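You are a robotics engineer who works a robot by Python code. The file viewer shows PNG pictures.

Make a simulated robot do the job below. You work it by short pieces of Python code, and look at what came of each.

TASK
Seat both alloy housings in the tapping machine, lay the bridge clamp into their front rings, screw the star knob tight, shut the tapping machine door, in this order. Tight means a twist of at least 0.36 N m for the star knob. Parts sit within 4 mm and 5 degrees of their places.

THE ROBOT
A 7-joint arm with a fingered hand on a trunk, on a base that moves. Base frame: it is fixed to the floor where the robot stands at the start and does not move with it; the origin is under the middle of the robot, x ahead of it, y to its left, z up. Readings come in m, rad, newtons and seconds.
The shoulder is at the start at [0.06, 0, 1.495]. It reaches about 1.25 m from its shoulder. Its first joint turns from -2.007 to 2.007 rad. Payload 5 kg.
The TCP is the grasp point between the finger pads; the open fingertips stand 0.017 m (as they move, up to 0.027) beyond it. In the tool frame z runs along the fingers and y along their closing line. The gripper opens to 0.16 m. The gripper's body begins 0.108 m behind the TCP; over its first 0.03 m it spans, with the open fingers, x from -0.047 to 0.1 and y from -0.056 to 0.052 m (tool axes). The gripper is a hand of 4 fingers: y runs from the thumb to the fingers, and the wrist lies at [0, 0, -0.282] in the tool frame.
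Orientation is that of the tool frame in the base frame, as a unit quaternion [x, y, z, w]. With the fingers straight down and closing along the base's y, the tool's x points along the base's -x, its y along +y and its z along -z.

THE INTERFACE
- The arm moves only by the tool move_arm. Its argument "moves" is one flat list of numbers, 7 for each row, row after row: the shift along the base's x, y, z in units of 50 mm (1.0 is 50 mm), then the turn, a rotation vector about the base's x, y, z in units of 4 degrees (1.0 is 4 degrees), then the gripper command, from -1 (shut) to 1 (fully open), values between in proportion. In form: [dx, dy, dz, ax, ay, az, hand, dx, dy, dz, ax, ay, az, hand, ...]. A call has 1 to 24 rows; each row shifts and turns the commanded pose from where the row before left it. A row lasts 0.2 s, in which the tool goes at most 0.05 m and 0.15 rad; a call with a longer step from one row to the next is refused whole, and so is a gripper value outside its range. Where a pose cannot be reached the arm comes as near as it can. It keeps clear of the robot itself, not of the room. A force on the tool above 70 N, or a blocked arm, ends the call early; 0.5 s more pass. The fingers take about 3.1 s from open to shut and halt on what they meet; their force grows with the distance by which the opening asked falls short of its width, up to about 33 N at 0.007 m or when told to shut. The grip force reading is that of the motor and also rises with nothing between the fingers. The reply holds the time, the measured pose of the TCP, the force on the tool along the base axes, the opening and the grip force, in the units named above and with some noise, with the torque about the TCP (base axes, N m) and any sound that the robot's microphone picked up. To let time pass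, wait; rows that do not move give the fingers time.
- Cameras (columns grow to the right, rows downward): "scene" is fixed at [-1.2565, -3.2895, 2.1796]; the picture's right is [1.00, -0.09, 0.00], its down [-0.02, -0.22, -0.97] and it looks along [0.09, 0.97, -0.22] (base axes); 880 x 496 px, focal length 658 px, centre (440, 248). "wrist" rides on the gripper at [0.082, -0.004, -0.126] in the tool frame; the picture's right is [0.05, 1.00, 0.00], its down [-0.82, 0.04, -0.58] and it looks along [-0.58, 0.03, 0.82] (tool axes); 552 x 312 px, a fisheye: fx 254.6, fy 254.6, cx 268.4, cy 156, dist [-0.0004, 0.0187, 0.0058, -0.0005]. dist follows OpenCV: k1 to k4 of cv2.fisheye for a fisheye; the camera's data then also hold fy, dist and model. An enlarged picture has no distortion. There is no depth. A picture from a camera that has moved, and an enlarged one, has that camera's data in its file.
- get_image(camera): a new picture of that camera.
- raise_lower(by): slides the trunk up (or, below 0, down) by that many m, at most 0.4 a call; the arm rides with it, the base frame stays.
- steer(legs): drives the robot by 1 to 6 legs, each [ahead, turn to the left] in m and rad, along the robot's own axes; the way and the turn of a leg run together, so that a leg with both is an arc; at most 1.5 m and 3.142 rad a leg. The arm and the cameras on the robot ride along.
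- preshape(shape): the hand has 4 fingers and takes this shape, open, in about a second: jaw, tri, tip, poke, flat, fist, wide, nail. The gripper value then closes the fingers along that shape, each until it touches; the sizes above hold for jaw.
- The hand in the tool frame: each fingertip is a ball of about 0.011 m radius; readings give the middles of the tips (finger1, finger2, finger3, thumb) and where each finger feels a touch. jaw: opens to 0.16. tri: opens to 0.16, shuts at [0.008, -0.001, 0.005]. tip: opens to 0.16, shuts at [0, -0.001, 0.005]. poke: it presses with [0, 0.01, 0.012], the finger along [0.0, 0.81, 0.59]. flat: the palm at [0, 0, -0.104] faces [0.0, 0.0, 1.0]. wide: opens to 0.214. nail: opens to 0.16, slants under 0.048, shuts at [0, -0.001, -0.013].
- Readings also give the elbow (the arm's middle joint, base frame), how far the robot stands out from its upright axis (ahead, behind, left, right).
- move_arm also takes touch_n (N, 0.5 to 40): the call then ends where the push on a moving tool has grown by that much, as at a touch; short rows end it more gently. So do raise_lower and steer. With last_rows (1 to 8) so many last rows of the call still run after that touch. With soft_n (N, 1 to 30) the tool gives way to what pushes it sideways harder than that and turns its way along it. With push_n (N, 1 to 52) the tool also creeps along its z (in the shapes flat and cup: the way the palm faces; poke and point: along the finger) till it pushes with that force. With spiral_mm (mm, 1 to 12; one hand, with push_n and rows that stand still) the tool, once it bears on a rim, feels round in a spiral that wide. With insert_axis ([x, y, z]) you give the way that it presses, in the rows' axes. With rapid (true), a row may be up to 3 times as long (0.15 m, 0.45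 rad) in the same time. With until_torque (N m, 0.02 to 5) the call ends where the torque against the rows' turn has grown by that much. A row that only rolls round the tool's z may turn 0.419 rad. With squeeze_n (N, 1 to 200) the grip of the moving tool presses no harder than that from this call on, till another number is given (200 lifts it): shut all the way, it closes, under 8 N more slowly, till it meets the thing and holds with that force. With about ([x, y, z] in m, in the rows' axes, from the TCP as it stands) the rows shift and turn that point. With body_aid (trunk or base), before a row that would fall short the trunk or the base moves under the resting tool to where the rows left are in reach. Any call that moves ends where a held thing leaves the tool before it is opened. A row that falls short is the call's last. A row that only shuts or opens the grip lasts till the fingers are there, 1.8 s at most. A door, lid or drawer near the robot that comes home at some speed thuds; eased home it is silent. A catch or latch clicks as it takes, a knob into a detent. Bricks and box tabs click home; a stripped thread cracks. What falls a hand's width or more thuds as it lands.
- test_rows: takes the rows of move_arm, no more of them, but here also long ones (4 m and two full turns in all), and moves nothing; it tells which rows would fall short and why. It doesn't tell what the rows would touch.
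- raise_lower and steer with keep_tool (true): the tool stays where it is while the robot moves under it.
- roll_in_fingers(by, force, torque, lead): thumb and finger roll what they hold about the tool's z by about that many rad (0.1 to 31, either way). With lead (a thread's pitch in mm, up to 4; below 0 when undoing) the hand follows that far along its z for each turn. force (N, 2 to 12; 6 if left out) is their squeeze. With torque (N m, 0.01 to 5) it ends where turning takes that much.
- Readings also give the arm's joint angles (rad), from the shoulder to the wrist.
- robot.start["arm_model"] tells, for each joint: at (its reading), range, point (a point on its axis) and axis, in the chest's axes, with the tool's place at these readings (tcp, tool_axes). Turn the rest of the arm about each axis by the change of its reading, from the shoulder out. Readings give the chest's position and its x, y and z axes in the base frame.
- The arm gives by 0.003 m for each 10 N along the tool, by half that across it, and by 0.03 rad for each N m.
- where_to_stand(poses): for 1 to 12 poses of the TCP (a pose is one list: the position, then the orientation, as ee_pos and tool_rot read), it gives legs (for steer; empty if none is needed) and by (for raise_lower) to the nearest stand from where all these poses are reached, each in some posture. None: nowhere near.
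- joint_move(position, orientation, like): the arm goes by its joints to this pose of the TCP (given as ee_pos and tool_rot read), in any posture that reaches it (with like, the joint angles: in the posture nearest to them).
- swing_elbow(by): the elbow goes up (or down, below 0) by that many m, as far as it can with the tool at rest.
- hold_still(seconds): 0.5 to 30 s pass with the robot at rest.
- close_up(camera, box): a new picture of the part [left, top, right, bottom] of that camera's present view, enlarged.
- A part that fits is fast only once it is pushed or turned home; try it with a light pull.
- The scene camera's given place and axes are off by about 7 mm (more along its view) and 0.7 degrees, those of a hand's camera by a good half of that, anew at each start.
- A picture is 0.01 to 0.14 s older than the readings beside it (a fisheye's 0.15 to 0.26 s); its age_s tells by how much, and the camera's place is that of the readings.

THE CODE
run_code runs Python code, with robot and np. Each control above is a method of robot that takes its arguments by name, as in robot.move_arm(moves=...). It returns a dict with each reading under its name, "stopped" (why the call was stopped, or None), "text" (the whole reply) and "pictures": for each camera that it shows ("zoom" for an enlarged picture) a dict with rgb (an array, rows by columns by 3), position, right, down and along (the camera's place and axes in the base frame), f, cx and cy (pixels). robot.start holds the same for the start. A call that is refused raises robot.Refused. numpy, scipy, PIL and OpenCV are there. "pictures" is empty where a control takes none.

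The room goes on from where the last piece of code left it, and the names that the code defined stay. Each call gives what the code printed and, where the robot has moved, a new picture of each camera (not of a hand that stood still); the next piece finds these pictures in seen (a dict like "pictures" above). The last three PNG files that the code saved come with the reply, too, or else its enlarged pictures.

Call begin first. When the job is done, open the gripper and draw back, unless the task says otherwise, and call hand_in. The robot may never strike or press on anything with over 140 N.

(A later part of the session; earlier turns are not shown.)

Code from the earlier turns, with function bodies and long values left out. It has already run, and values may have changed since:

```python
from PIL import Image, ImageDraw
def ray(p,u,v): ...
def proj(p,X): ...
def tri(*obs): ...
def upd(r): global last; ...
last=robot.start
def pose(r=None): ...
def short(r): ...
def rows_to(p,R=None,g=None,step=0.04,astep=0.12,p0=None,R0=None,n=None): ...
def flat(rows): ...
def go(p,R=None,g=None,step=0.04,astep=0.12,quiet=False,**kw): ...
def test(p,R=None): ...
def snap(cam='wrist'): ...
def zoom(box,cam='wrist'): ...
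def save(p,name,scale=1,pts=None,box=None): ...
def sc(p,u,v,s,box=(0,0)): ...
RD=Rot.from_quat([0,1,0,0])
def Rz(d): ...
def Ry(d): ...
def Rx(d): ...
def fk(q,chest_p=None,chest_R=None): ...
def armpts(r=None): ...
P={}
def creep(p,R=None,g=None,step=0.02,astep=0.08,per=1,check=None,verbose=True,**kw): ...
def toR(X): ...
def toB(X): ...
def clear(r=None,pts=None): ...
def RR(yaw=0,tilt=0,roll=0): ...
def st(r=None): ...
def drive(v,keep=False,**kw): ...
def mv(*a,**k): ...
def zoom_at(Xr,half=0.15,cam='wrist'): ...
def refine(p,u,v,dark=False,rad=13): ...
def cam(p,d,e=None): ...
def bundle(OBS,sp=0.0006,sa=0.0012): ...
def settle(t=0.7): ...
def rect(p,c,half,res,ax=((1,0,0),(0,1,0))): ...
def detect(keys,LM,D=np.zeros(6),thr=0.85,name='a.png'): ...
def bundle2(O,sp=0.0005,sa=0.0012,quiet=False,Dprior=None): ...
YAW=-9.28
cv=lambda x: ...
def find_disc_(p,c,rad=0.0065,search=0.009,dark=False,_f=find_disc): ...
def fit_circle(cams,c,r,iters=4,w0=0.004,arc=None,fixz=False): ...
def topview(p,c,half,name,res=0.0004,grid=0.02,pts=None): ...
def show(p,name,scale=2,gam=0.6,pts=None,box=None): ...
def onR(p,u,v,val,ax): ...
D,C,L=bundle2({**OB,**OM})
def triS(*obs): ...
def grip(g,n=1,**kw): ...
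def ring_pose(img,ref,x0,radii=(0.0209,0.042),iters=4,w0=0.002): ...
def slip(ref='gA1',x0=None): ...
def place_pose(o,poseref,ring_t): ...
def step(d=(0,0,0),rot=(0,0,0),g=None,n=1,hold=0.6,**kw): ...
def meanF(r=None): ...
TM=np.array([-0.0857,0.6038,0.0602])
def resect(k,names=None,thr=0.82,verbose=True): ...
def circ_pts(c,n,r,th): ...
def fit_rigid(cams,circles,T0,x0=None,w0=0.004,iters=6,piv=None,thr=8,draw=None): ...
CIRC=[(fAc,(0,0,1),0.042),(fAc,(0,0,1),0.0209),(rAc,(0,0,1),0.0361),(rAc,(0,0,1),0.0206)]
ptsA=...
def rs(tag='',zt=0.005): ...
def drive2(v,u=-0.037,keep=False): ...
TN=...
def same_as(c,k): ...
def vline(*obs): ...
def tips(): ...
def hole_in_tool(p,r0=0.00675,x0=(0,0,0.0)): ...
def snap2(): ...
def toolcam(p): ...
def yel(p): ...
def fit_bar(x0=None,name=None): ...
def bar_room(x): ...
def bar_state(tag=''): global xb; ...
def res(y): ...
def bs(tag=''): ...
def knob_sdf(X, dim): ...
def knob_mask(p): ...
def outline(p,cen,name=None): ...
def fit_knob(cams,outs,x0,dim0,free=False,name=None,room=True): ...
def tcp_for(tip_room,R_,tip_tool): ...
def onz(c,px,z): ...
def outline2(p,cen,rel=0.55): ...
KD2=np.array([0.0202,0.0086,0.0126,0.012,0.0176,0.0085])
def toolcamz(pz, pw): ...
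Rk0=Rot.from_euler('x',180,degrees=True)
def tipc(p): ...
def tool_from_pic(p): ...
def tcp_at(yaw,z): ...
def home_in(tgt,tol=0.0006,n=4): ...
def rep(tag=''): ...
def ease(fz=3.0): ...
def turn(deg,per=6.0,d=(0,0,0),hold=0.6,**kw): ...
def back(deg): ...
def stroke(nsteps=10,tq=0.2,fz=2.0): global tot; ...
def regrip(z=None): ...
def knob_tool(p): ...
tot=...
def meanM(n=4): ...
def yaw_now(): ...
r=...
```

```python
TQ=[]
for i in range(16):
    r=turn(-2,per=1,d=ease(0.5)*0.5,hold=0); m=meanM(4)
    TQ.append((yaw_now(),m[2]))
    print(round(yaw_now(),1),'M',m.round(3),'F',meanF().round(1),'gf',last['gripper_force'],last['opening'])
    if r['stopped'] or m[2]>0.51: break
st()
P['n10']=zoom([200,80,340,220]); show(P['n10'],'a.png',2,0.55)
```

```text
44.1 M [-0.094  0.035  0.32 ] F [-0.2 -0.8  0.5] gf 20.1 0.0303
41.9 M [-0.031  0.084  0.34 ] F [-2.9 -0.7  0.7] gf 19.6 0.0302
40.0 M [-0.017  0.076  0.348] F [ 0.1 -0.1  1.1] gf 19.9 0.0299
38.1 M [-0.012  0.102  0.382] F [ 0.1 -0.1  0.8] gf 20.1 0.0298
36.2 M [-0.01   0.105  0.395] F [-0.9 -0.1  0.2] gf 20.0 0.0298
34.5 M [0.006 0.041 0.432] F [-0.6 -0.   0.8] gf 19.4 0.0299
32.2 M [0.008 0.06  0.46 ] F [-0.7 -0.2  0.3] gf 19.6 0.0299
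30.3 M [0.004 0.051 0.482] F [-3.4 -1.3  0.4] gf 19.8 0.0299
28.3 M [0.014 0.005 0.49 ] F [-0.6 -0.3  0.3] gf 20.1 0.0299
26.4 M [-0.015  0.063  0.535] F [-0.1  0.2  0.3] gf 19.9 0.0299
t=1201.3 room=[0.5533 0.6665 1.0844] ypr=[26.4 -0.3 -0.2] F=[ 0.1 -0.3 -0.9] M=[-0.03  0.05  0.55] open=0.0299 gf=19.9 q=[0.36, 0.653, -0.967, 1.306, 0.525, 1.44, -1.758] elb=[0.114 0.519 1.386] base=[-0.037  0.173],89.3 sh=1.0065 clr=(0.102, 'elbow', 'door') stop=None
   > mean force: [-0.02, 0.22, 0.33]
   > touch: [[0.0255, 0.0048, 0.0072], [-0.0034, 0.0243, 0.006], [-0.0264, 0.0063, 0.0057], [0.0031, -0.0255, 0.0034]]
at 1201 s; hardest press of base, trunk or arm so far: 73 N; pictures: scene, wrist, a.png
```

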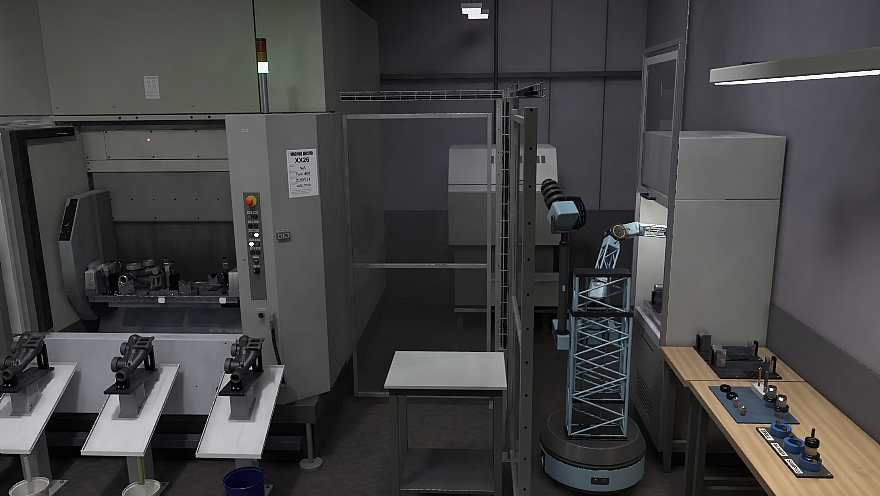

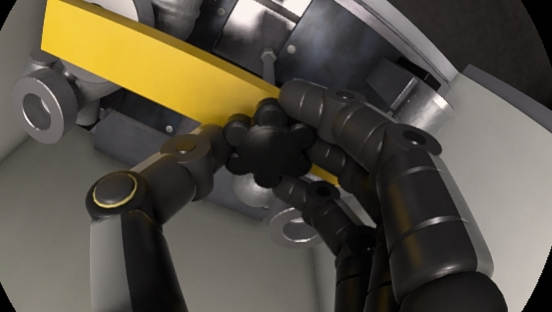

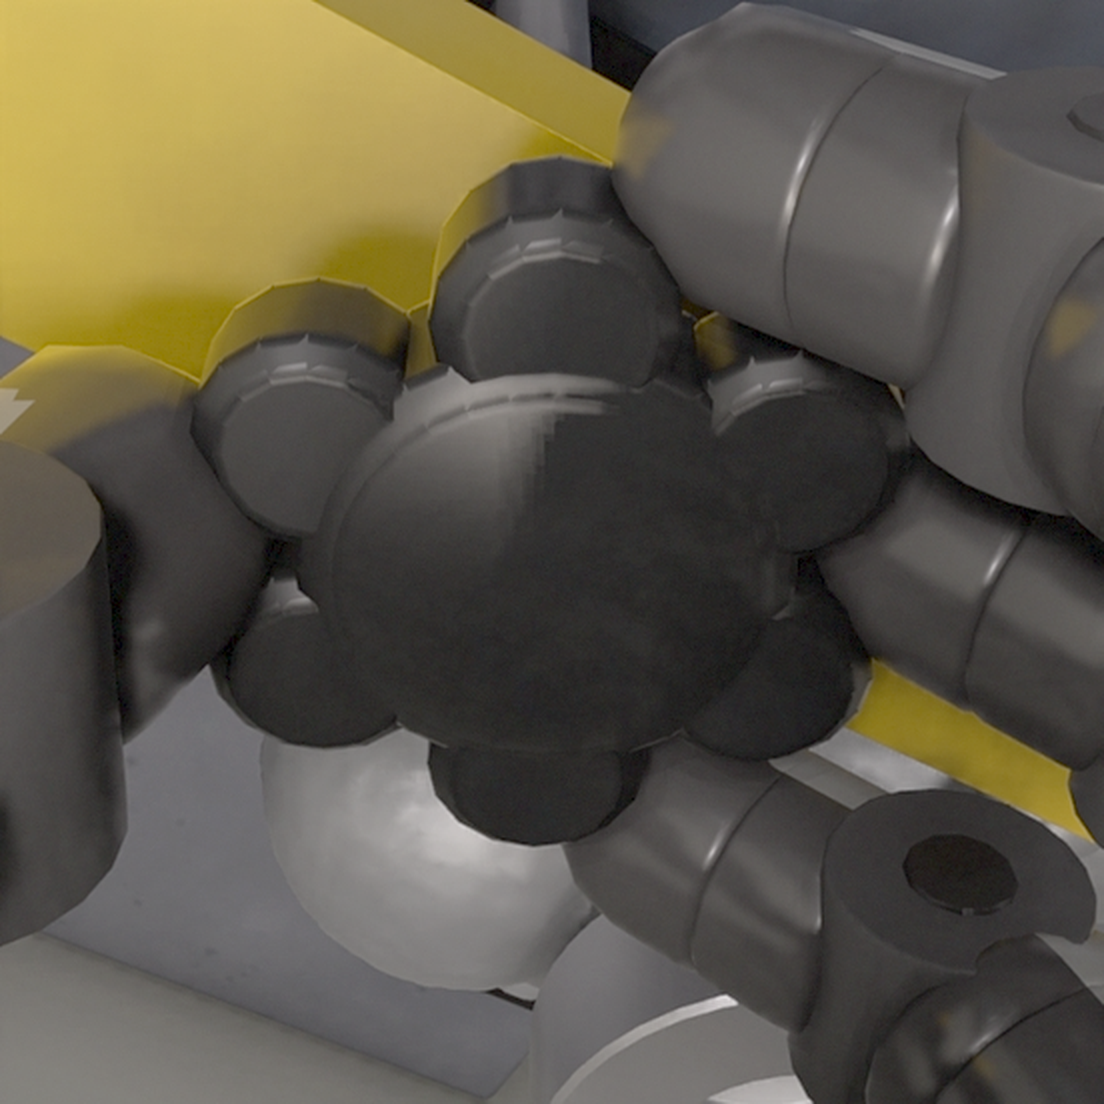

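```python
print(meanM(6))
grip(-0.05,2); settle(1.0); rep('open'); print(meanM(4))
P['n11']=zoom([200,80,340,220]); show(P['n11'],'a.png',1,0.55); knob_tool(P['n11'])
r=mv(tcp_at(26,1.13),RR(26),step=0.01); settle(1.5)
grip(1.0,2)
r=mv([0.53,0.664,1.15],RR(0),step=0.02); settle()
P['f1']=snap(); show(P['f1'],'b.png',2,0.7)
```

```text
[0.0501 0.0656 0.53  ]
t=1206.5 room=[0.5534 0.6666 1.0843] ypr=[25.4 -0.4 -0.3] F=[0.6 0.1 0.2] M=[0.02 0.01 0.04] open=0.0786 gf=0.1 q=[0.358, 0.654, -0.97, 1.307, 0.527, 1.438, -1.742] elb=[0.115 0.523 1.389] base=[-0.037  0.173],89.3 sh=1.0065 clr=(0.102, 'elbow', 'door') stop=None
   > mean force: [0.14, 0.15, 0.48]
[[0.0298, 0.0486, 0.0068], [-0.0008, 0.0493, 0.0055], [-0.0293, 0.048, 0.0057], [0.0008, -0.0524, 0.0044]]
open axis [0.5539 0.6648 1.0843] ypr [25.4 -0.4 -0.3] F [ 0.1 -0.3 -0.1] M [ 0.01 -0.01  0.02] j7 -1.742 gf 0.1 open 0.0766 []
[0.0037 0.0082 0.0175]
centre [ 0.0005 -0.0019  0.0029] axis [-0.0019 -0.005  -1.    ] lobe dir [ 0.9989 -0.0462 -0.0016] dim [0.0202 0.0086 0.0126 0.012  0.0176 0.0085] med 8e-05
t=1211.3 room=[0.555  0.6645 1.1304] ypr=[26.   0.  -0.1] F=[-0.1  0.7  1.1] M=[-0.01 -0.03  0.03] open=0.0766 gf=0.1 q=[0.386, 0.641, -0.972, 1.208, 0.517, 1.539, -1.731] elb=[0.117 0.513 1.388] base=[-0.037  0.173],89.3 sh=1.004 clr=(0.086, 'elbow', 'door') stop=None
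t=1214.8 room=[0.5552 0.6644 1.1302] ypr=[26.   0.1  0. ] F=[ 0.8 -0.2 -0.7] M=[-0.02 -0.01  0.  ] open=0.16 gf=0.0 q=[0.386, 0.641, -0.972, 1.208, 0.517, 1.541, -1.731] elb=[0.121 0.507 1.388] base=[-0.037  0.173],89.3 sh=1.004 clr=(0.086, 'elbow', 'door') stop=None
   > mean force: [-0.03, 0.02, 0.08]
[[0.0312, 0.0912, 0.0063], [-0.0002, 0.0911, 0.0072], [-0.0303, 0.0915, 0.0063], [-0.0004, -0.0929, 0.0046]]
t=1216.7 room=[0.5302 0.6647 1.151 ] ypr=[-0.  -0.2  0.1] F=[ 0.1 -0.1 -0.7] M=[ 0.   -0.02 -0.02] open=0.16 gf=0.0 q=[0.284, 0.635, -1.107, 1.248, 0.56, 1.569, -1.304] elb=[0.091 0.52  1.393] base=[-0.037  0.173],89.3 sh=1.0057 clr=(0.081, 'fore', 'door') stop=None
at 1217 s; hardest press of base, trunk or arm so far: 73 N; pictures: scene, wrist, a.png, b.png
```

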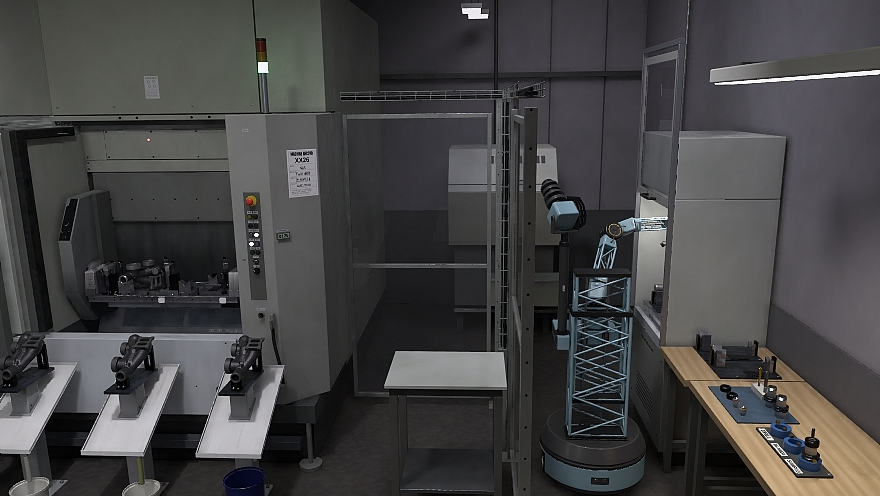

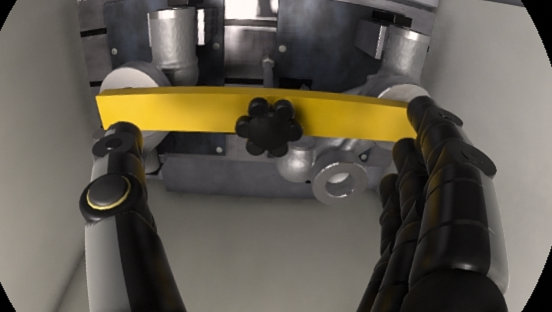

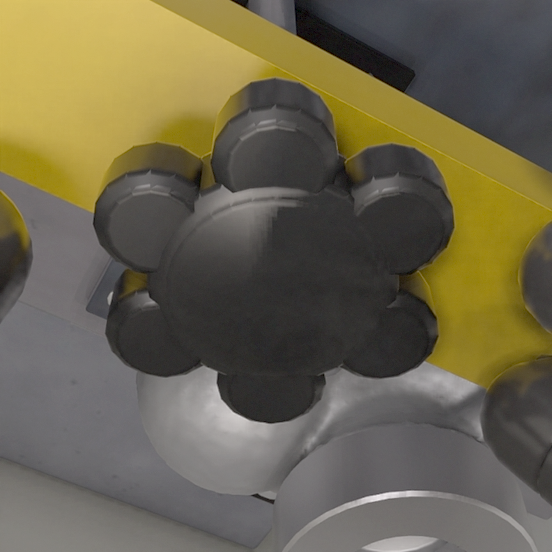

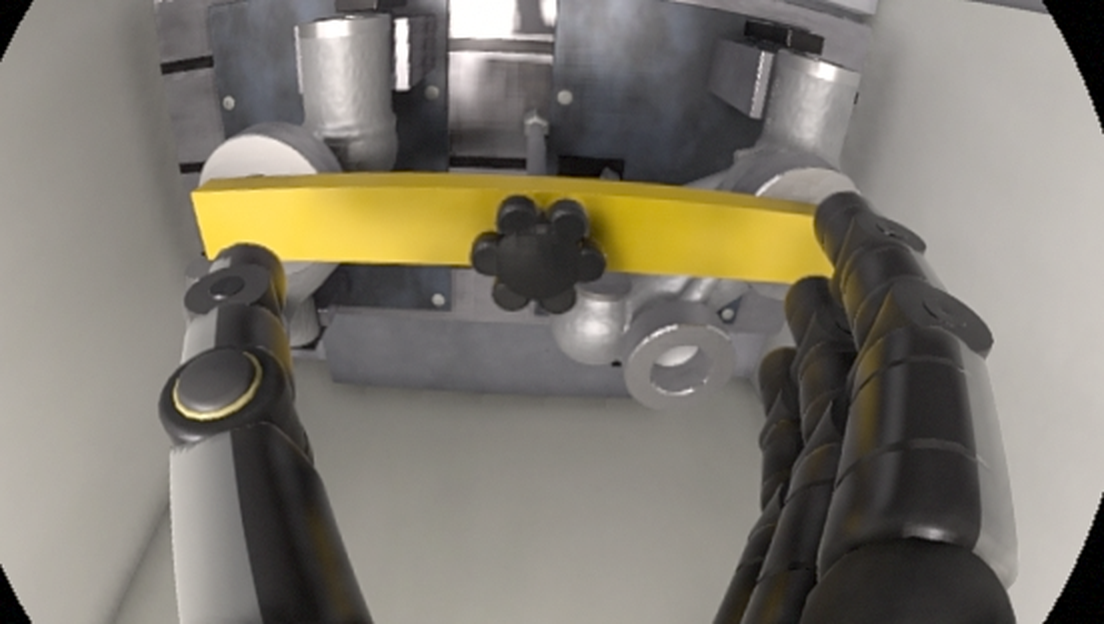

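```python
P['f1z']=zoom_at(np.array([0.5558,0.6641,1.081]),0.06)
c=cam(P['f1z'],D); kk=fit_knob([c],[outline2(c,np.array([0.5558,0.6641,1.081]))],(np.array([0.5558,0.6641,1.081]),Rz(58)),KD2,name='c.png')
print('lobe angle',np.degrees(np.arctan2(*kk[1].apply([1,0,0])[[1,0]])))
r=mv([0.60,0.664,1.19],RR(0),step=0.02); settle()
P['f2']=snap(); P['f2L']=zoom([60,0,280,220]); P['f2R']=zoom([260,0,480,220])
show(P['f2'],'a.png',2,0.7)
cs=[resect(k,'MN') for k in ('f1','f2','f2L','f2R')]
for T_ in (TM,TN): fit_rigid(cs,CIRC,T_,w0=0.003)
```

```text
centre [0.5551 0.6647 1.0813] axis [-0.0267 -0.005   0.9996] lobe dir [0.0292 0.9996 0.0058] dim [0.0202 0.0086 0.0126 0.012  0.0176 0.0085] med 0.00012
lobe angle 88.32806577264854
t=1220.2 room=[0.5992 0.6619 1.1891] ypr=[ 0.1 -0.1 -0.1] F=[-0.   0.3 -0.2] M=[-0.03  0.01 -0.01] open=0.16 gf=0.1 q=[0.473, 0.806, -1.229, 0.925, 0.773, 1.792, -1.367] elb=[0.17  0.542 1.339] base=[-0.037  0.173],89.3 sh=1.0038 clr=(0.08, 'wrist', 'spindle') stop=None
f1 ['M1', 'M3', 'N1', 'N3'] corr [ 0.0003 -0.0003  0.0005 -0.0008 -0.0017 -0.0006] cost 1.3
f2 ['M3', 'N2'] corr [ 0.0006  0.0002  0.0003  0.0005 -0.0022  0.0005] cost 1.5
f2L ['M3', 'N2'] corr [ 0.0003 -0.0001  0.0002 -0.0003 -0.0011 -0.    ] cost 0.4
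f2R ['N2'] corr [ 0.0003 -0.      0.0001 -0.0001 -0.0011 -0.    ] cost 0.3
shift mm [-0.1 -1.9 -1.6] rot deg [-1.05  0.98  0.11] n 359 med 0.00026
shift mm [ 1.8 -0.8  0.3] rot deg [-0.62 -0.78 -0.  ] n 298 med 0.00025
at 1221 s; hardest press of base, trunk or arm so far: 73 N; pictures: scene, wrist, c.png, a.png
```

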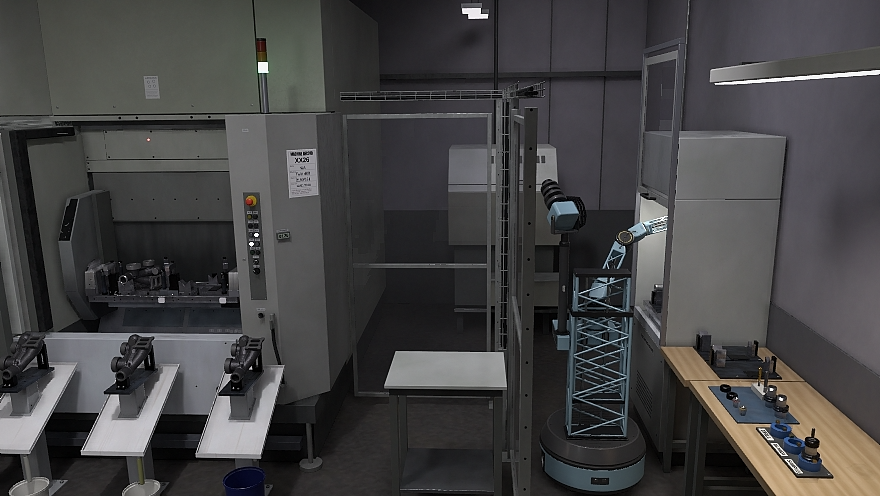

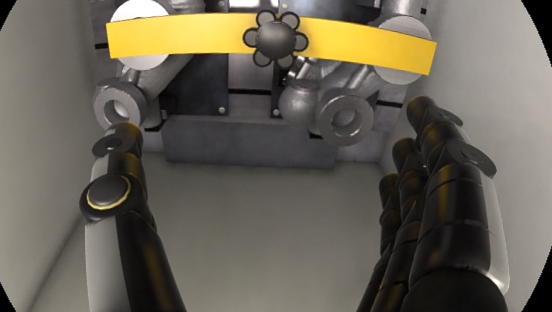

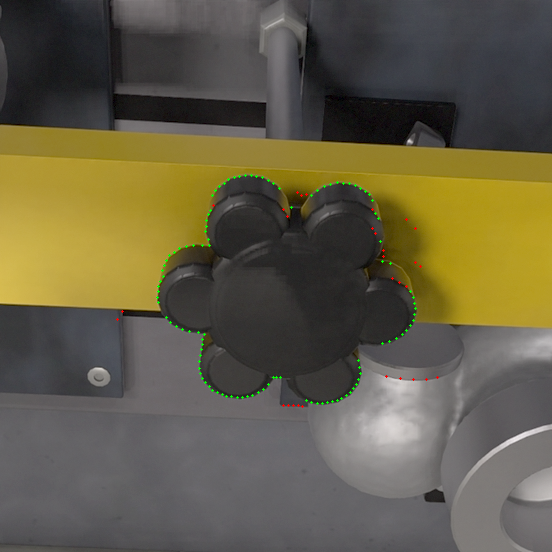

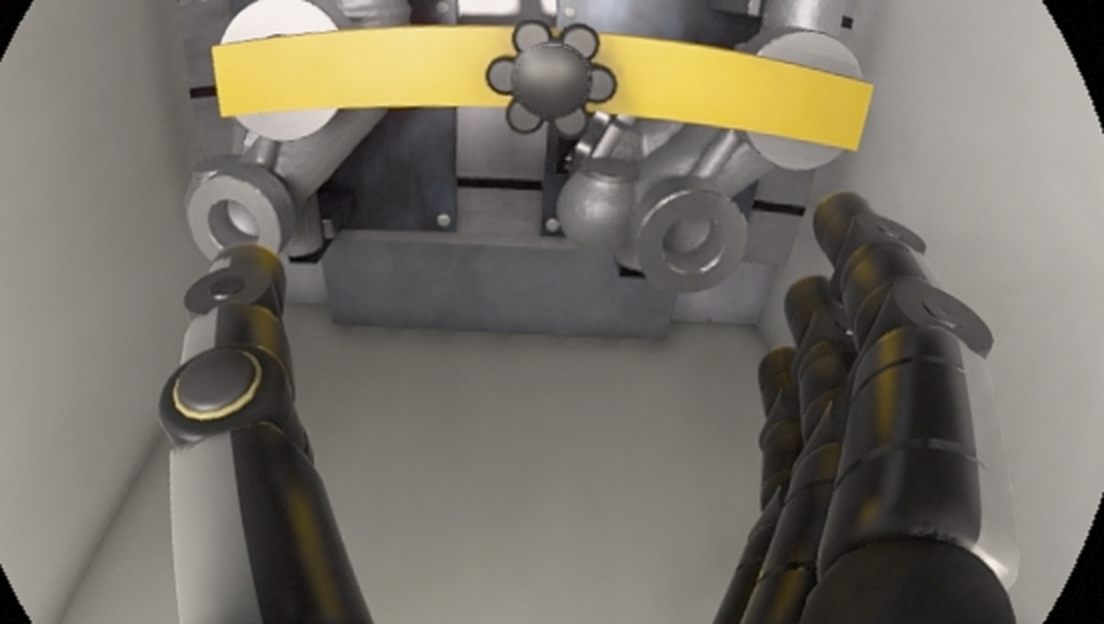

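```python
r=mv([0.47,0.60,1.13],RR(0),step=0.02); settle()
P['f3']=snap(); P['f3z']=zoom([130,30,370,270])
r=mv([0.47,0.76,1.13],RR(0),step=0.02); settle()
P['f4']=snap(); P['f4z']=zoom([170,30,410,270])
show(P['f3z'],'a.png',2,0.7); show(P['f4z'],'b.png',2,0.7)
cs=[resect(k,'MN') for k in ('f1','f2','f2L','f2R','f3','f3z','f4','f4z')]
for T_ in (TM,TN): fit_rigid(cs,CIRC,T_,w0=0.003)
```

```text
t=1224.4 room=[0.4692 0.6002 1.1297] ypr=[-0.1  0.4  0.2] F=[-0.6  0.5 -0.3] M=[-0.01  0.01  0.02] open=0.16 gf=0.0 q=[0.016, 0.627, -1.433, 1.55, 0.627, 1.511, -1.471] elb=[0.016 0.526 1.405] base=[-0.037  0.173],89.3 sh=1.0045 clr=(0.092, 'fore', 'door') stop=None
t=1228.4 room=[0.4706 0.7617 1.1274] ypr=[-0.  -0.1  0. ] F=[0.2 0.  0.2] M=[ 0.05  0.02 -0.02] open=0.16 gf=0.1 q=[0.103, 0.791, -1.306, 1.215, 0.759, 1.639, -1.248] elb=[0.047 0.586 1.346] base=[-0.037  0.173],89.3 sh=1.0038 clr=(0.108, 'fore', 'door') stop=None
f1 ['M1', 'M3', 'N1', 'N3'] corr [ 0.0003 -0.0003  0.0005 -0.0008 -0.0017 -0.0006] cost 1.3
f2 ['M3', 'N2'] corr [ 0.0006  0.0002  0.0003  0.0005 -0.0022  0.0005] cost 1.5
f2L ['M3', 'N2'] corr [ 0.0003 -0.0001  0.0002 -0.0003 -0.0011 -0.    ] cost 0.4
f2R ['N2'] corr [ 0.0003 -0.      0.0001 -0.0001 -0.0011 -0.    ] cost 0.3
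f3 ['M1', 'N1'] corr [ 0.0004  0.0002  0.0002  0.0006 -0.0011  0.0002] cost 0.5
f3z ['M1', 'N1'] corr [ 0.0001 -0.0001 -0.0003  0.0002  0.     -0.0008] cost 0.3
f4 ['M1', 'M4', 'N1'] corr [ 0.0006 -0.0002  0.0005 -0.0012 -0.0017 -0.    ] cost 1.4
f4z ['N1'] corr [ 0.0002 -0.0004  0.0002 -0.0011 -0.0006 -0.0002] cost 0.4
shift mm [ 0.2 -2.4 -1.6] rot deg [-1.27  0.81  0.16] n 556 med 0.00025
shift mm [ 3.1  2.4 -0.8] rot deg [ 1.58 -1.74 -0.04] n 580 med 0.0003
at 1229 s; hardest press of base, trunk or arm so far: 73 N; pictures: scene, wrist, a.png, b.png
```

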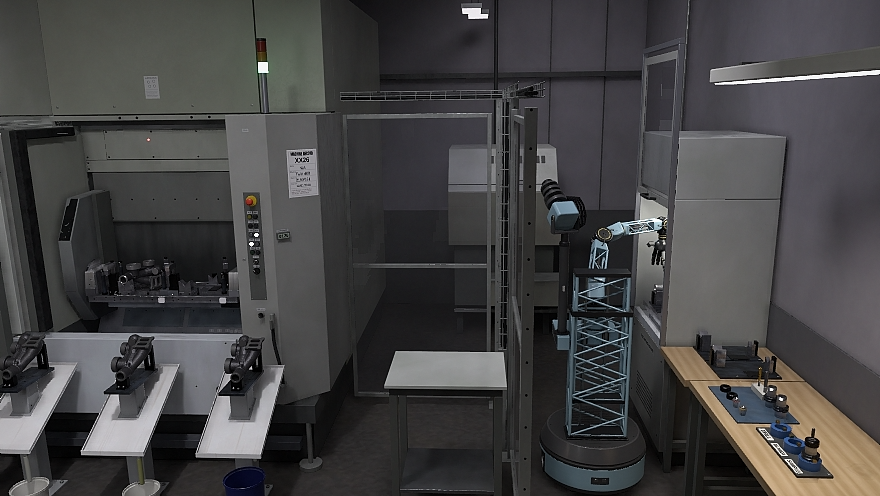

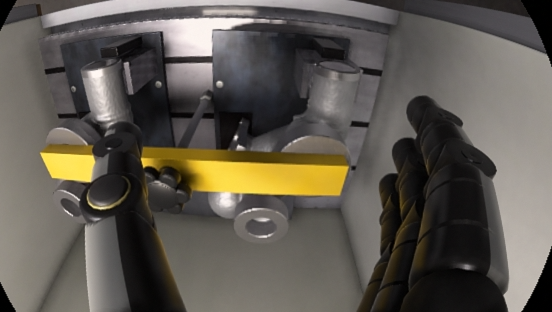

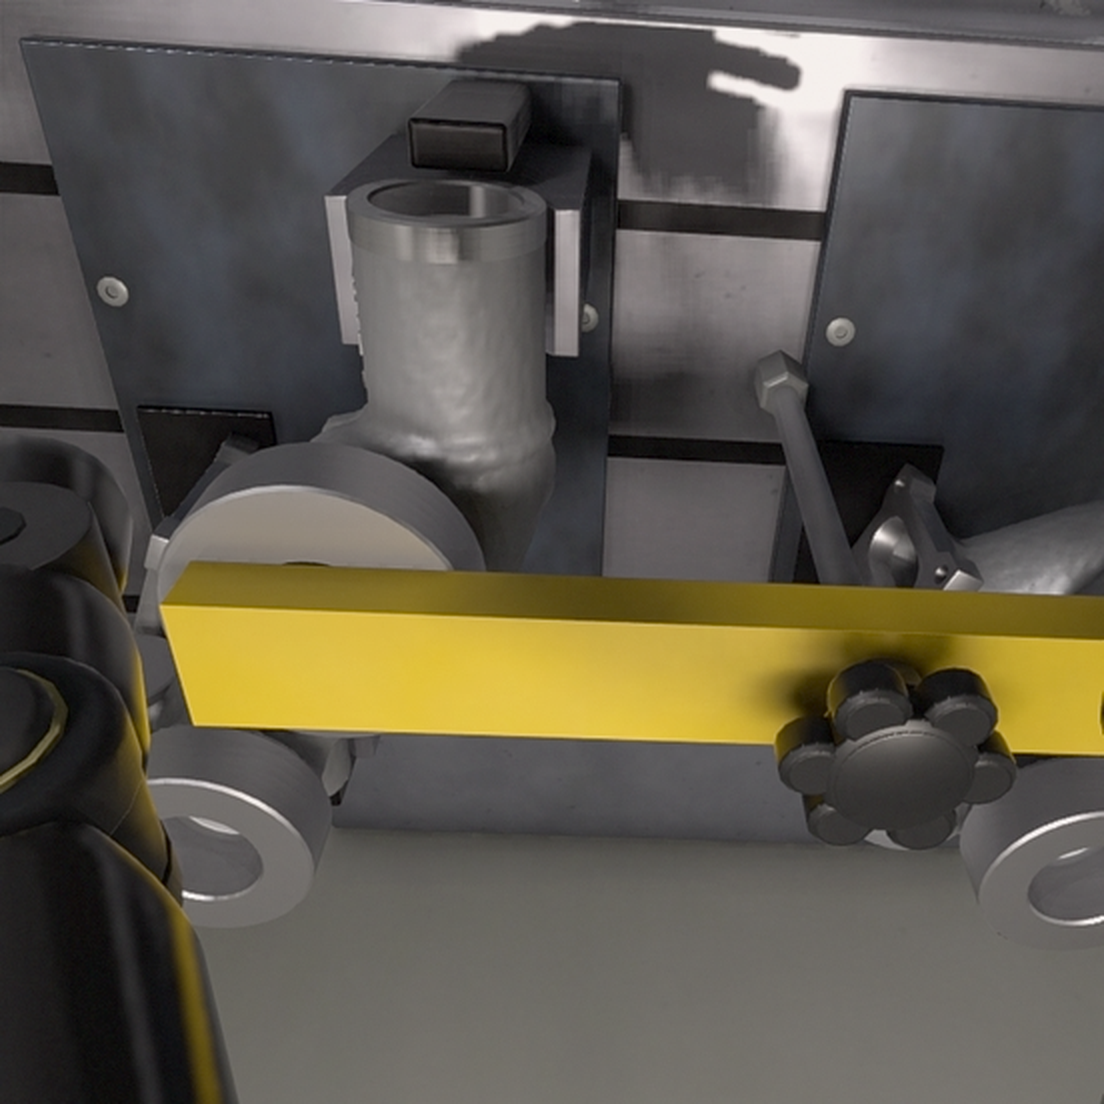

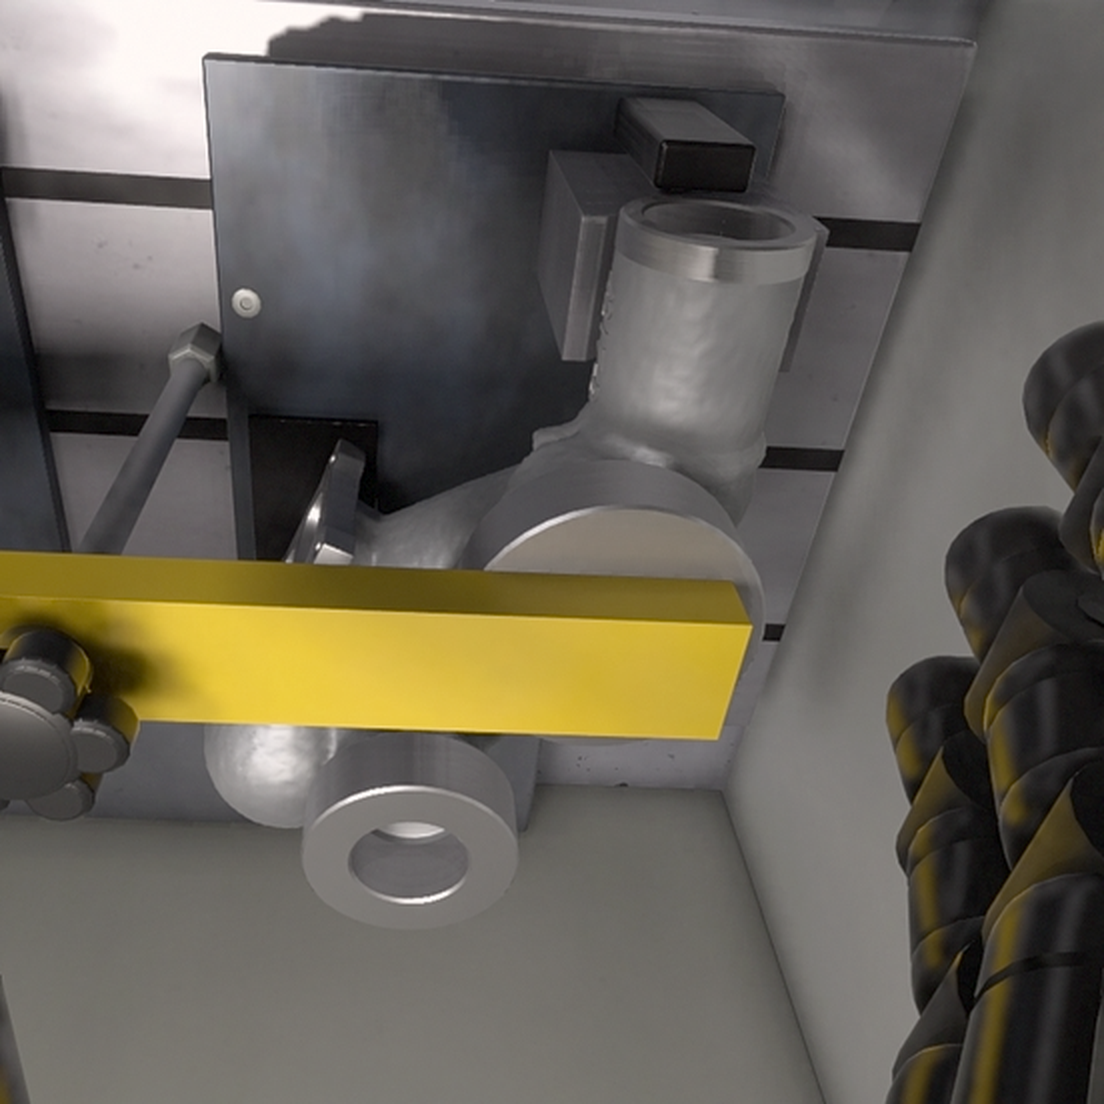

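```python
print(CIRC); print(TM,TN,ptsA.shape)
def overlay(c,Ts,name,scale=2):
    t=Image.fromarray((255*(c['rgb']/255.)**0.7).astype(np.uint8)); t=t.resize((t.width*scale,t.height*scale),Image.LANCZOS); d=ImageDraw.Draw(t)
    th=np.linspace(0,2*np.pi,60,endpoint=False)
    for T_ in Ts:
        for cc,n,r0 in CIRC:
            X=circ_pts(cc,n,r0+0*th[:,None],th[:,None]).reshape(-1,3)+T_
            for u,v in proj(c,toB(X)): d.ellipse([(u+.5)*scale-1.2,(v+.5)*scale-1.2,(u+.5)*scale+1.2,(v+.5)*scale+1.2],fill='red')
    t.save(name)
overlay(cs[5],(TM,TN),'a.png'); overlay(cs[7],(TM,TN),'b.png')
for T_ in (TM,TN):
    x,tf=fit_rigid(cs,CIRC,T_,w0=0.0015)
    for cc,n,r0 in CIRC: print('   ',np.round(cc,3),r0,((tf(cc)-np.array(cc)-T_)*1000).round(1))
```

```text
[(array([ 0.6402, -0.0896,  0.9776]), (0, 0, 1), 0.042), (array([ 0.6402, -0.0896,  0.9776]), (0, 0, 1), 0.0209), (array([ 0.74  , -0.142 ,  0.9774]), (0, 0, 1), 0.0361), (array([ 0.74  , -0.142 ,  0.9774]), (0, 0, 1), 0.0206)]
[-0.0857  0.6038  0.0602] [-0.0853  0.9034  0.0602] (72, 3)
shift mm [ 0.7 -0.9 -1.1] rot deg [-0.35  0.34  0.04] n 540 med 0.00024
    [ 0.64  -0.09   0.978] 0.042 [ 1.2 -0.4 -1. ]
    [ 0.64  -0.09   0.978] 0.0209 [ 1.2 -0.4 -1. ]
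    [ 0.74  -0.142  0.977] 0.0361 [ 1.3 -0.4 -1.2]
    [ 0.74  -0.142  0.977] 0.0206 [ 1.3 -0.4 -1.2]
shift mm [ 2.9  1.9 -0.8] rot deg [ 1.36 -1.61 -0.1 ] n 573 med 0.00029
    [ 0.64  -0.09   0.978] 0.042 [ 0.5 -0.1 -1.7]
    [ 0.64  -0.09   0.978] 0.0209 [ 0.5 -0.1 -1.7]
    [ 0.74  -0.142  0.977] 0.0361 [ 0.4 -0.2 -0.1]
    [ 0.74  -0.142  0.977] 0.0206 [ 0.4 -0.2 -0.1]
at 1229 s; hardest press of base, trunk or arm so far: 73 N; pictures: a.png, b.png
```

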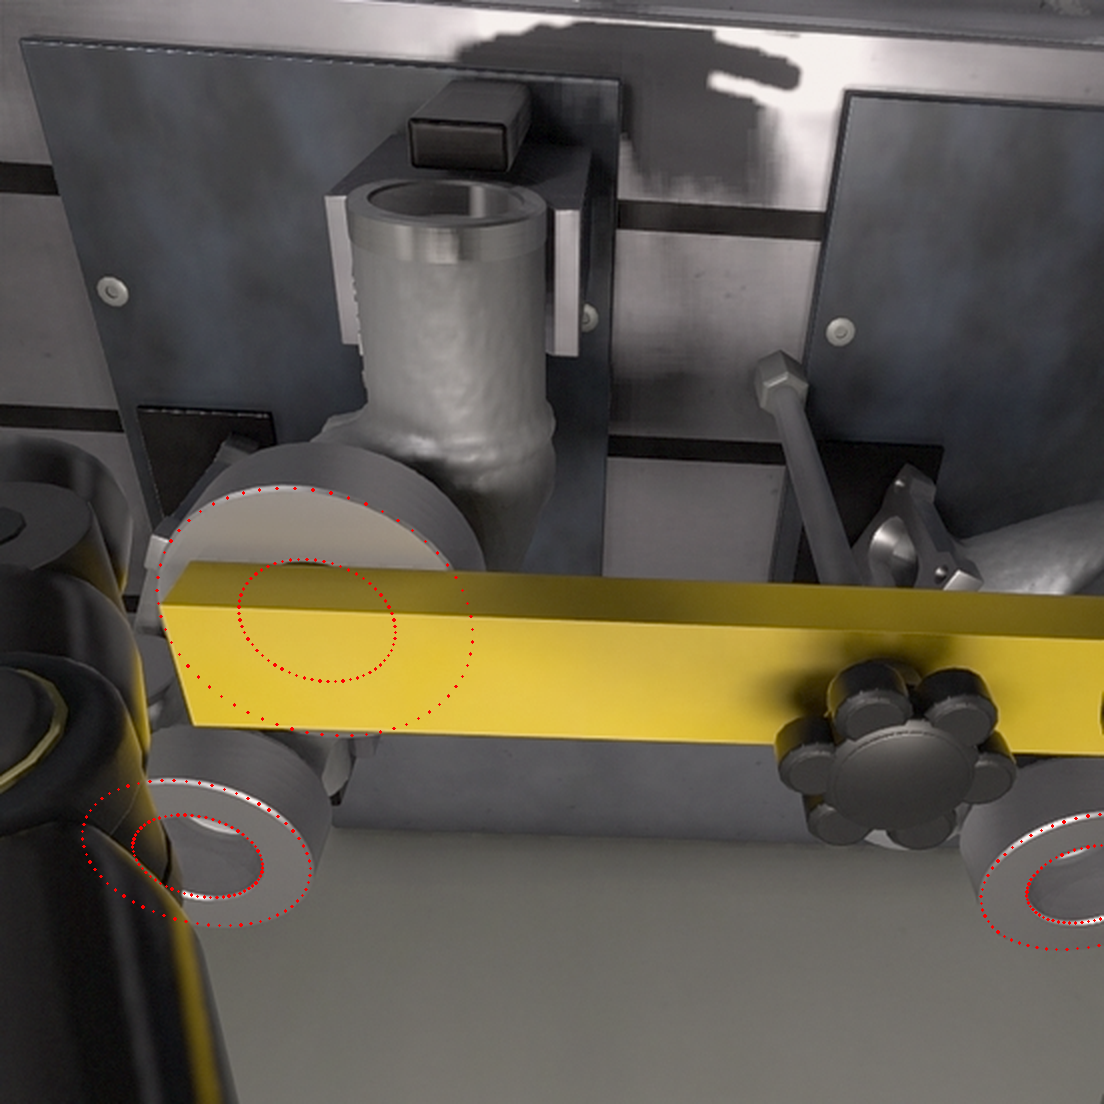

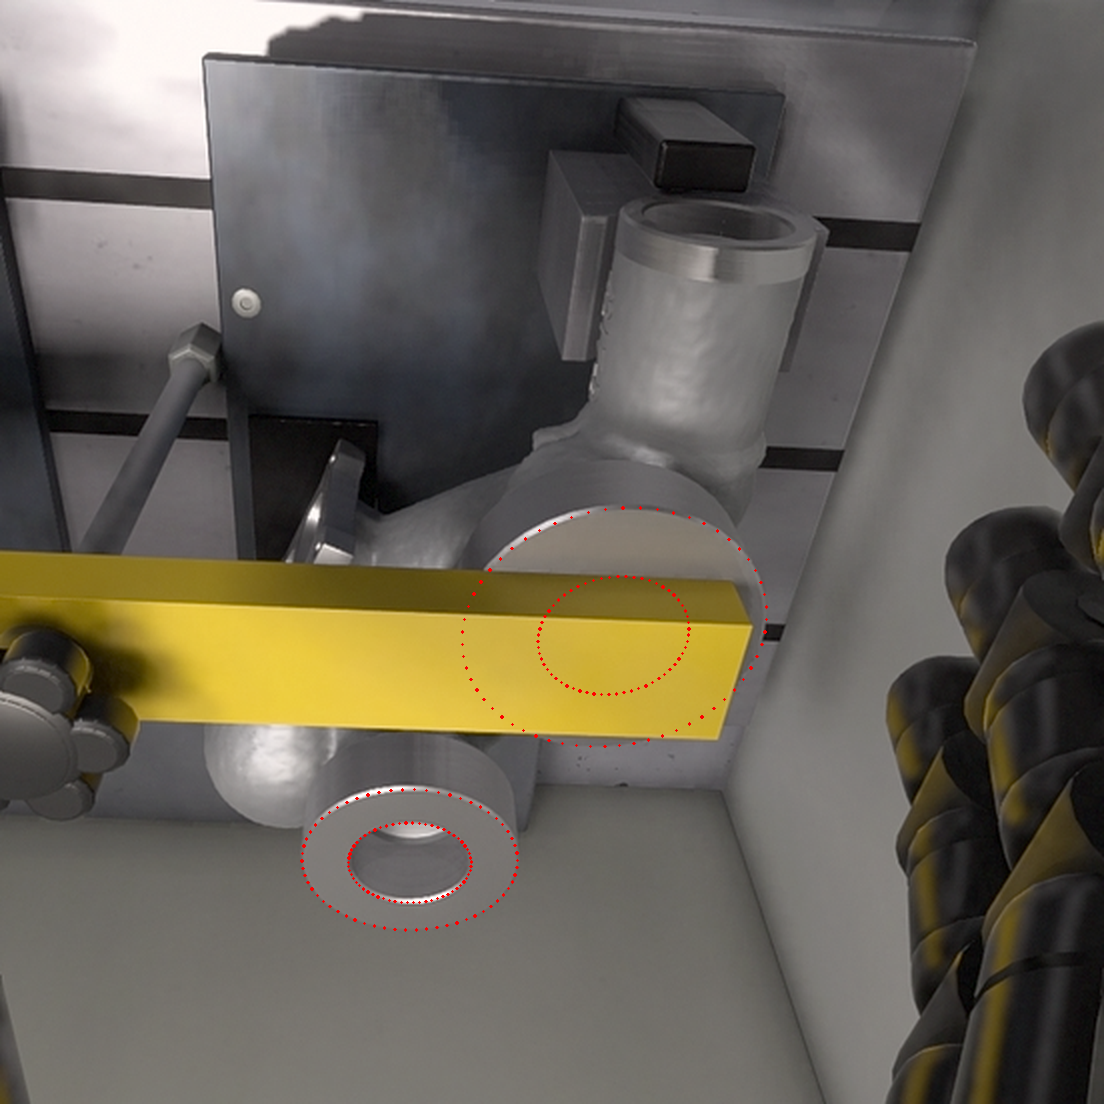

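```python
r=mv([0.28,0.76,1.125],RR(-20))
if r: r=mv([0.14,0.80,1.12],RR(-60))
settle(); print(last['text'])
for j in robot.start['arm_model']['joints'] if isinstance(robot.start['arm_model'],dict) and 'joints' in robot.start['arm_model'] else [robot.start['arm_model']]: print(j)
```

```text
t=1232.2 room=[0.282  0.7606 1.1269] ypr=[-20.2  -0.1  -0.2] F=[ 0.6  0.3 -1.6] M=[0.01 0.03 0.02] open=0.16 gf=0.0 q=[-0.424, 0.724, -1.576, 1.58, 0.723, 1.571, -0.812] elb=[-0.129  0.551  1.379] base=[-0.037  0.173],89.3 sh=1.0048 clr=(0.1, 'wrist', 'door') stop=None
t=1237.4 room=[0.1386 0.7979 1.1202] ypr=[-59.7   0.1   0.2] F=[ 0.7  0.4 -0.4] M=[0.03 0.01 0.02] open=0.16 gf=0.1 q=[-0.454, 0.279, -0.915, 1.66, 0.227, 1.311, 0.536] elb=[-0.074  0.393  1.475] base=[-0.037  0.173],89.3 sh=1.0048 clr=(0.162, 'wrist', 'door') stop=None
clock: 1238.1
ee_pos: [0.2657, 0.7653, 1.1204]
tool_rot: [0.566, 0.825, 0.001, 0.0]
ft_force: [0.1, 0.6, -0.2]
mean force: [0.34, -0.03, 0.24]
moment: [-0.03, 0.01, 0.01]
opening: 0.16
gripper_force: 0.1
shape: jaw
fingertips: [[0.0312, 0.0912, 0.0063], [-0.0004, 0.0893, 0.007], [-0.0298, 0.0908, 0.0067], [-0.0004, -0.0929, 0.0046]]
joint angles: [-0.452, 0.279, -0.913, 1.658, 0.229, 1.312, 0.532]
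elbow: [-0.0104, 0.4006, 1.4789]
trunk travel left (down, up): [-0.36, 0.63]
robot x, y, heading: [-0.0084, 0.1765, 1.396]
stands out: [0.722, 0.31, 0.364, 0.35]
chest position: [-0.0082, 0.177, 1.0048]
chest axes: [[0.1696, 0.9855, -0.0001], [-0.9855, 0.1696, 0.0], [0.0, 0.0001, 1.0]]
hardest press of base, trunk or arm so far: 73 N
stops so far: 3
{'at': [0.12758, 0.14085, 1.41511, 1.4097, -0.14032, 1.70833, -0.30439], 'range': [[-1.95477, 1.95477], [-0.31416, 2.70526], [-2.56563, 2.56563], [0.03491, 2.56563], [-2.86234, 2.86234], [-2.00713, 2.00713], [-3.00197, 3.00197]], 'point': [[0.06, -0.0003, -0.0999], [0.06, -0.0003, 0.0001], [0.0808, -0.003, 0.1484], [0.1414, 0.0321, 0.4934], [0.1892, 0.164, 0.5561], [0.2822, 0.4601, 0.5992], [0.2822, 0.4602, 0.5292]], 'axis': [[0.0, 0.0002, -1.0], [0.1273, 0.9919, 0.0002], [0.1391, -0.0181, 0.9901], [-0.9504, 0.2784, 0.1386], [0.2968, 0.945, 0.1376], [-0.954, 0.2997, 0.0001], [0.0001, 0.0004, -1.0]], 'slides': [False, False, False, False, False, False, False], 'tcp': [0.2822, 0.4603, 0.3175], 'tool_axes': [[-1.0, -0.0001, -0.0001], [-0.0001, 1.0, 0.0004], [0.0001, 0.0004, -1.0]]}
at 1238 s; hardest press of base, trunk or arm so far: 73 N; pictures: scene, wrist
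```

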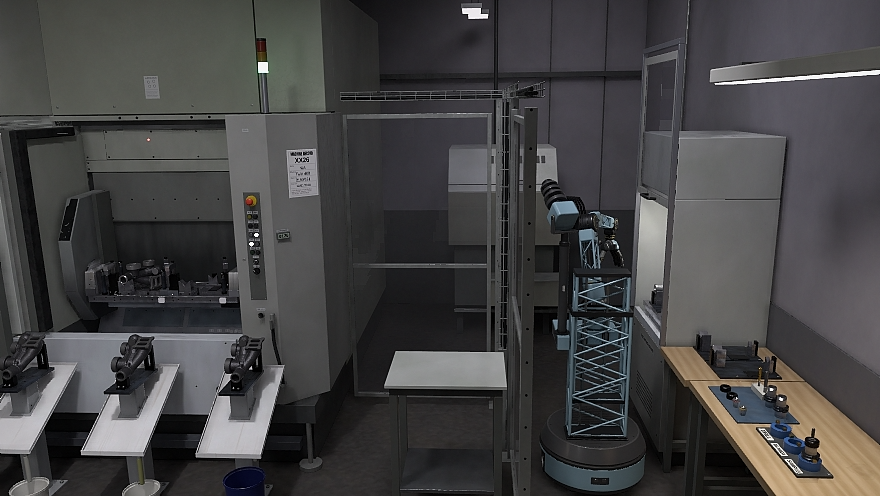

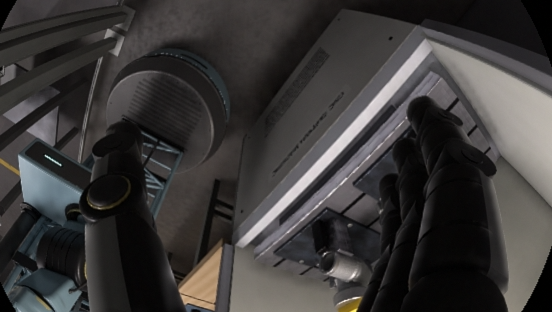

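```python
def RH(a): return Rz(YAW)*Ry(-a)*Rz(-90)*RD
print(toR(RH(90).apply(np.eye(3))).round(2))
r=mv([0.14,0.80,1.12],RH(0))
if r:
    rr=upd(robot.swing_elbow(by=0.03)); st(rr)
    for a,p_ in [(30,[0.17,0.80,1.12]),(60,[0.20,0.80,1.12]),(90,[0.21,0.80,1.115])]:
        r=mv(p_,RH(a))
        if not r: break
settle(); st()
```

```text
[[ 0.  1. -0.]
 [ 0.  0.  1.]
 [ 1. -0. -0.]]
t=1240.3 room=[0.1406 0.8013 1.1198] ypr=[-90.5   0.1   0.1] F=[-0.2  0.1 -0.2] M=[ 0.   -0.01 -0.02] open=0.16 gf=0.1 q=[-0.438, 0.284, -0.901, 1.649, 0.229, 1.318, 1.07] elb=[-0.075  0.401  1.477] base=[-0.037  0.173],89.3 sh=1.0043 clr=(0.161, 'wrist', 'door') stop=None
t=1241.5 room=[0.1401 0.8008 1.1198] ypr=[-90.4   0.    0. ] F=[-0.5  0.3  0. ] M=[-0.01 -0.02  0.02] open=0.16 gf=0.0 q=[-0.258, 0.239, -0.661, 1.651, 0.15, 1.302, 1.14] elb=[-0.048  0.384  1.48 ] base=[-0.037  0.173],89.3 sh=1.005 clr=(0.163, 'wrist', 'door') stop=None
   > out of reach, approached as far as the arm can: row 1
t=1243.7 room=[0.1708 0.7997 1.1196] ypr=[-89.7   0.1  30.1] F=[-0.2  0.3 -0.2] M=[ 0.    0.04 -0.04] open=0.16 gf=0.0 q=[-0.475, 0.208, -0.67, 1.772, -0.431, 1.136, 1.548] elb=[-0.071  0.364  1.487] base=[-0.037  0.173],89.3 sh=1.0046 clr=(0.211, 'wrist', 'wallL') stop=None
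t=1245.9 room=[0.1987 0.8018 1.1197] ypr=[-89.9   0.2  60. ] F=[ 0.8  0.5 -0.2] M=[0.03 0.01 0.02] open=0.16 gf=0.2 q=[-0.469, 0.271, -0.522, 1.915, -1.018, 1.19, 2.037] elb=[-0.092  0.392  1.474] base=[-0.037  0.173],89.3 sh=1.0048 clr=(0.223, 'wrist', 'wallL') stop=None
t=1248.0 room=[0.2099 0.798  1.1155] ypr=[-90.2  -0.1  90. ] F=[-0.3 -0.1 -0.2] M=[-0.03  0.02 -0.02] open=0.16 gf=0.1 q=[-0.48, 0.463, -0.497, 2.033, -1.414, 1.421, 2.429] elb=[-0.134  0.471  1.434] base=[-0.037  0.173],89.3 sh=1.0047 clr=(0.229, 'wrist', 'wallL') stop=None
t=1248.7 room=[0.2102 0.7983 1.1154] ypr=[-90.3  -0.2  89.8] F=[-0.2 -0.  -0.1] M=[0.02 0.03 0.02] open=0.16 gf=0.0 q=[-0.48, 0.463, -0.497, 2.032, -1.412, 1.421, 2.428] elb=[-0.131  0.472  1.432] base=[-0.037  0.173],89.3 sh=1.0046 clr=(0.229, 'wrist', 'wallL') stop=None
   > mean force: [-0.01, 0.16, 0.26]
at 1249 s; hardest press of base, trunk or arm so far: 73 N; pictures: scene, wrist
```

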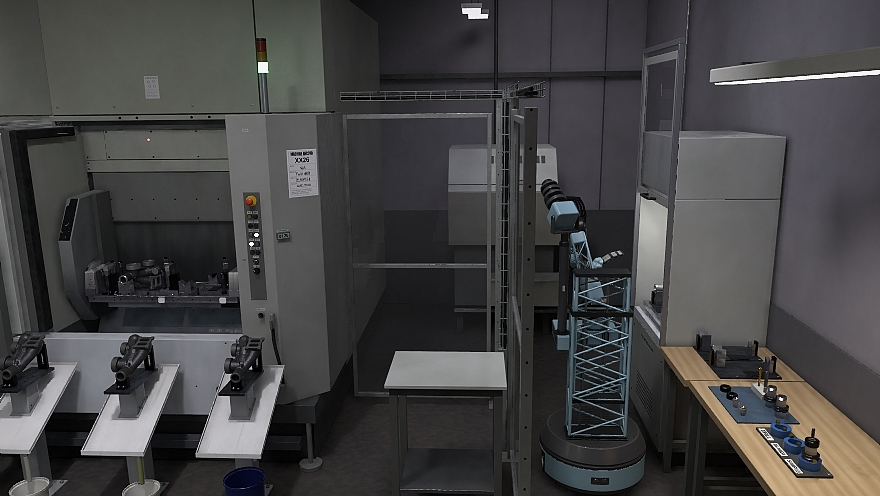

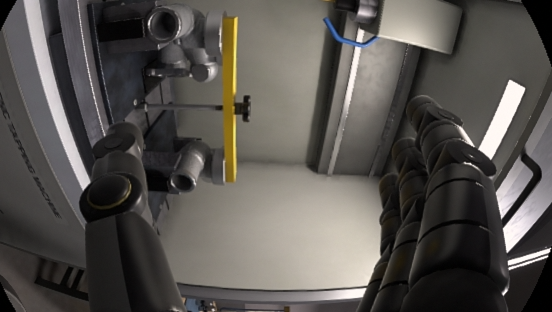

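```python
z=zoom([170,5,350,195]); a=np.rot90(z['rgb']); Image.fromarray((255*(a/255.)**0.7).astype(np.uint8)).resize((a.shape[1]*2,a.shape[0]*2),Image.LANCZOS).save('a.png')
r=drive(0.0)
if not r['stopped']:
    r=upd(robot.raise_lower(by=0.25)); st(r)
if not r['stopped']:
    r=upd(robot.raise_lower(by=0.24)); st(r)
settle(); st()
P['d1']=snap(); show(P['d1'],'b.png',2,0.6)
```

```text
t=1250.4 room=[0.2105 0.6278 1.1156] ypr=[-90.4  -0.2  89.9] F=[ 0.2 -0.5 -0.3] M=[0.03 0.02 0.  ] open=0.16 gf=0.0 q=[-0.48, 0.463, -0.497, 2.032, -1.414, 1.421, 2.428] elb=[-0.134  0.298  1.433] base=[-0.04  -0.001],89.6 sh=1.005 clr=(0.246, 'elbow', 'fence') stop=None
t=1254.0 room=[0.2098 0.6266 1.3644] ypr=[-90.4  -0.2  89.9] F=[-0.1  1.   0.3] M=[-0.02 -0.   -0.01] open=0.16 gf=0.1 q=[-0.476, 0.461, -0.496, 2.032, -1.414, 1.421, 2.426] elb=[-0.137  0.298  1.681] base=[-0.04 -0.  ],89.6 sh=1.2522 clr=(0.227, 'wrist', 'door') stop=None
t=1257.5 room=[0.2102 0.6274 1.606 ] ypr=[-90.4  -0.2  89.9] F=[-0.1  0.1 -0.3] M=[-0.01 -0.02 -0.01] open=0.16 gf=0.1 q=[-0.478, 0.461, -0.496, 2.032, -1.414, 1.422, 2.426] elb=[-0.134  0.3    1.924] base=[-0.04 -0.  ],89.6 sh=1.494 clr=(0.13, 'wrist', 'door') stop=None
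t=1258.2 room=[0.2099 0.6278 1.6061] ypr=[-90.4  -0.2  89.9] F=[ 0.5  0.8 -0.8] M=[-0.01  0.02 -0.01] open=0.16 gf=0.0 q=[-0.478, 0.461, -0.496, 2.032, -1.414, 1.422, 2.426] elb=[-0.134  0.3    1.924] base=[-0.04 -0.  ],89.6 sh=1.4941 clr=(0.131, 'wrist', 'door') stop=None
   > mean force: [-0.18, 0.0, -0.17]
at 1258 s; hardest press of base, trunk or arm so far: 73 N; pictures: scene, wrist, a.png, b.png
```

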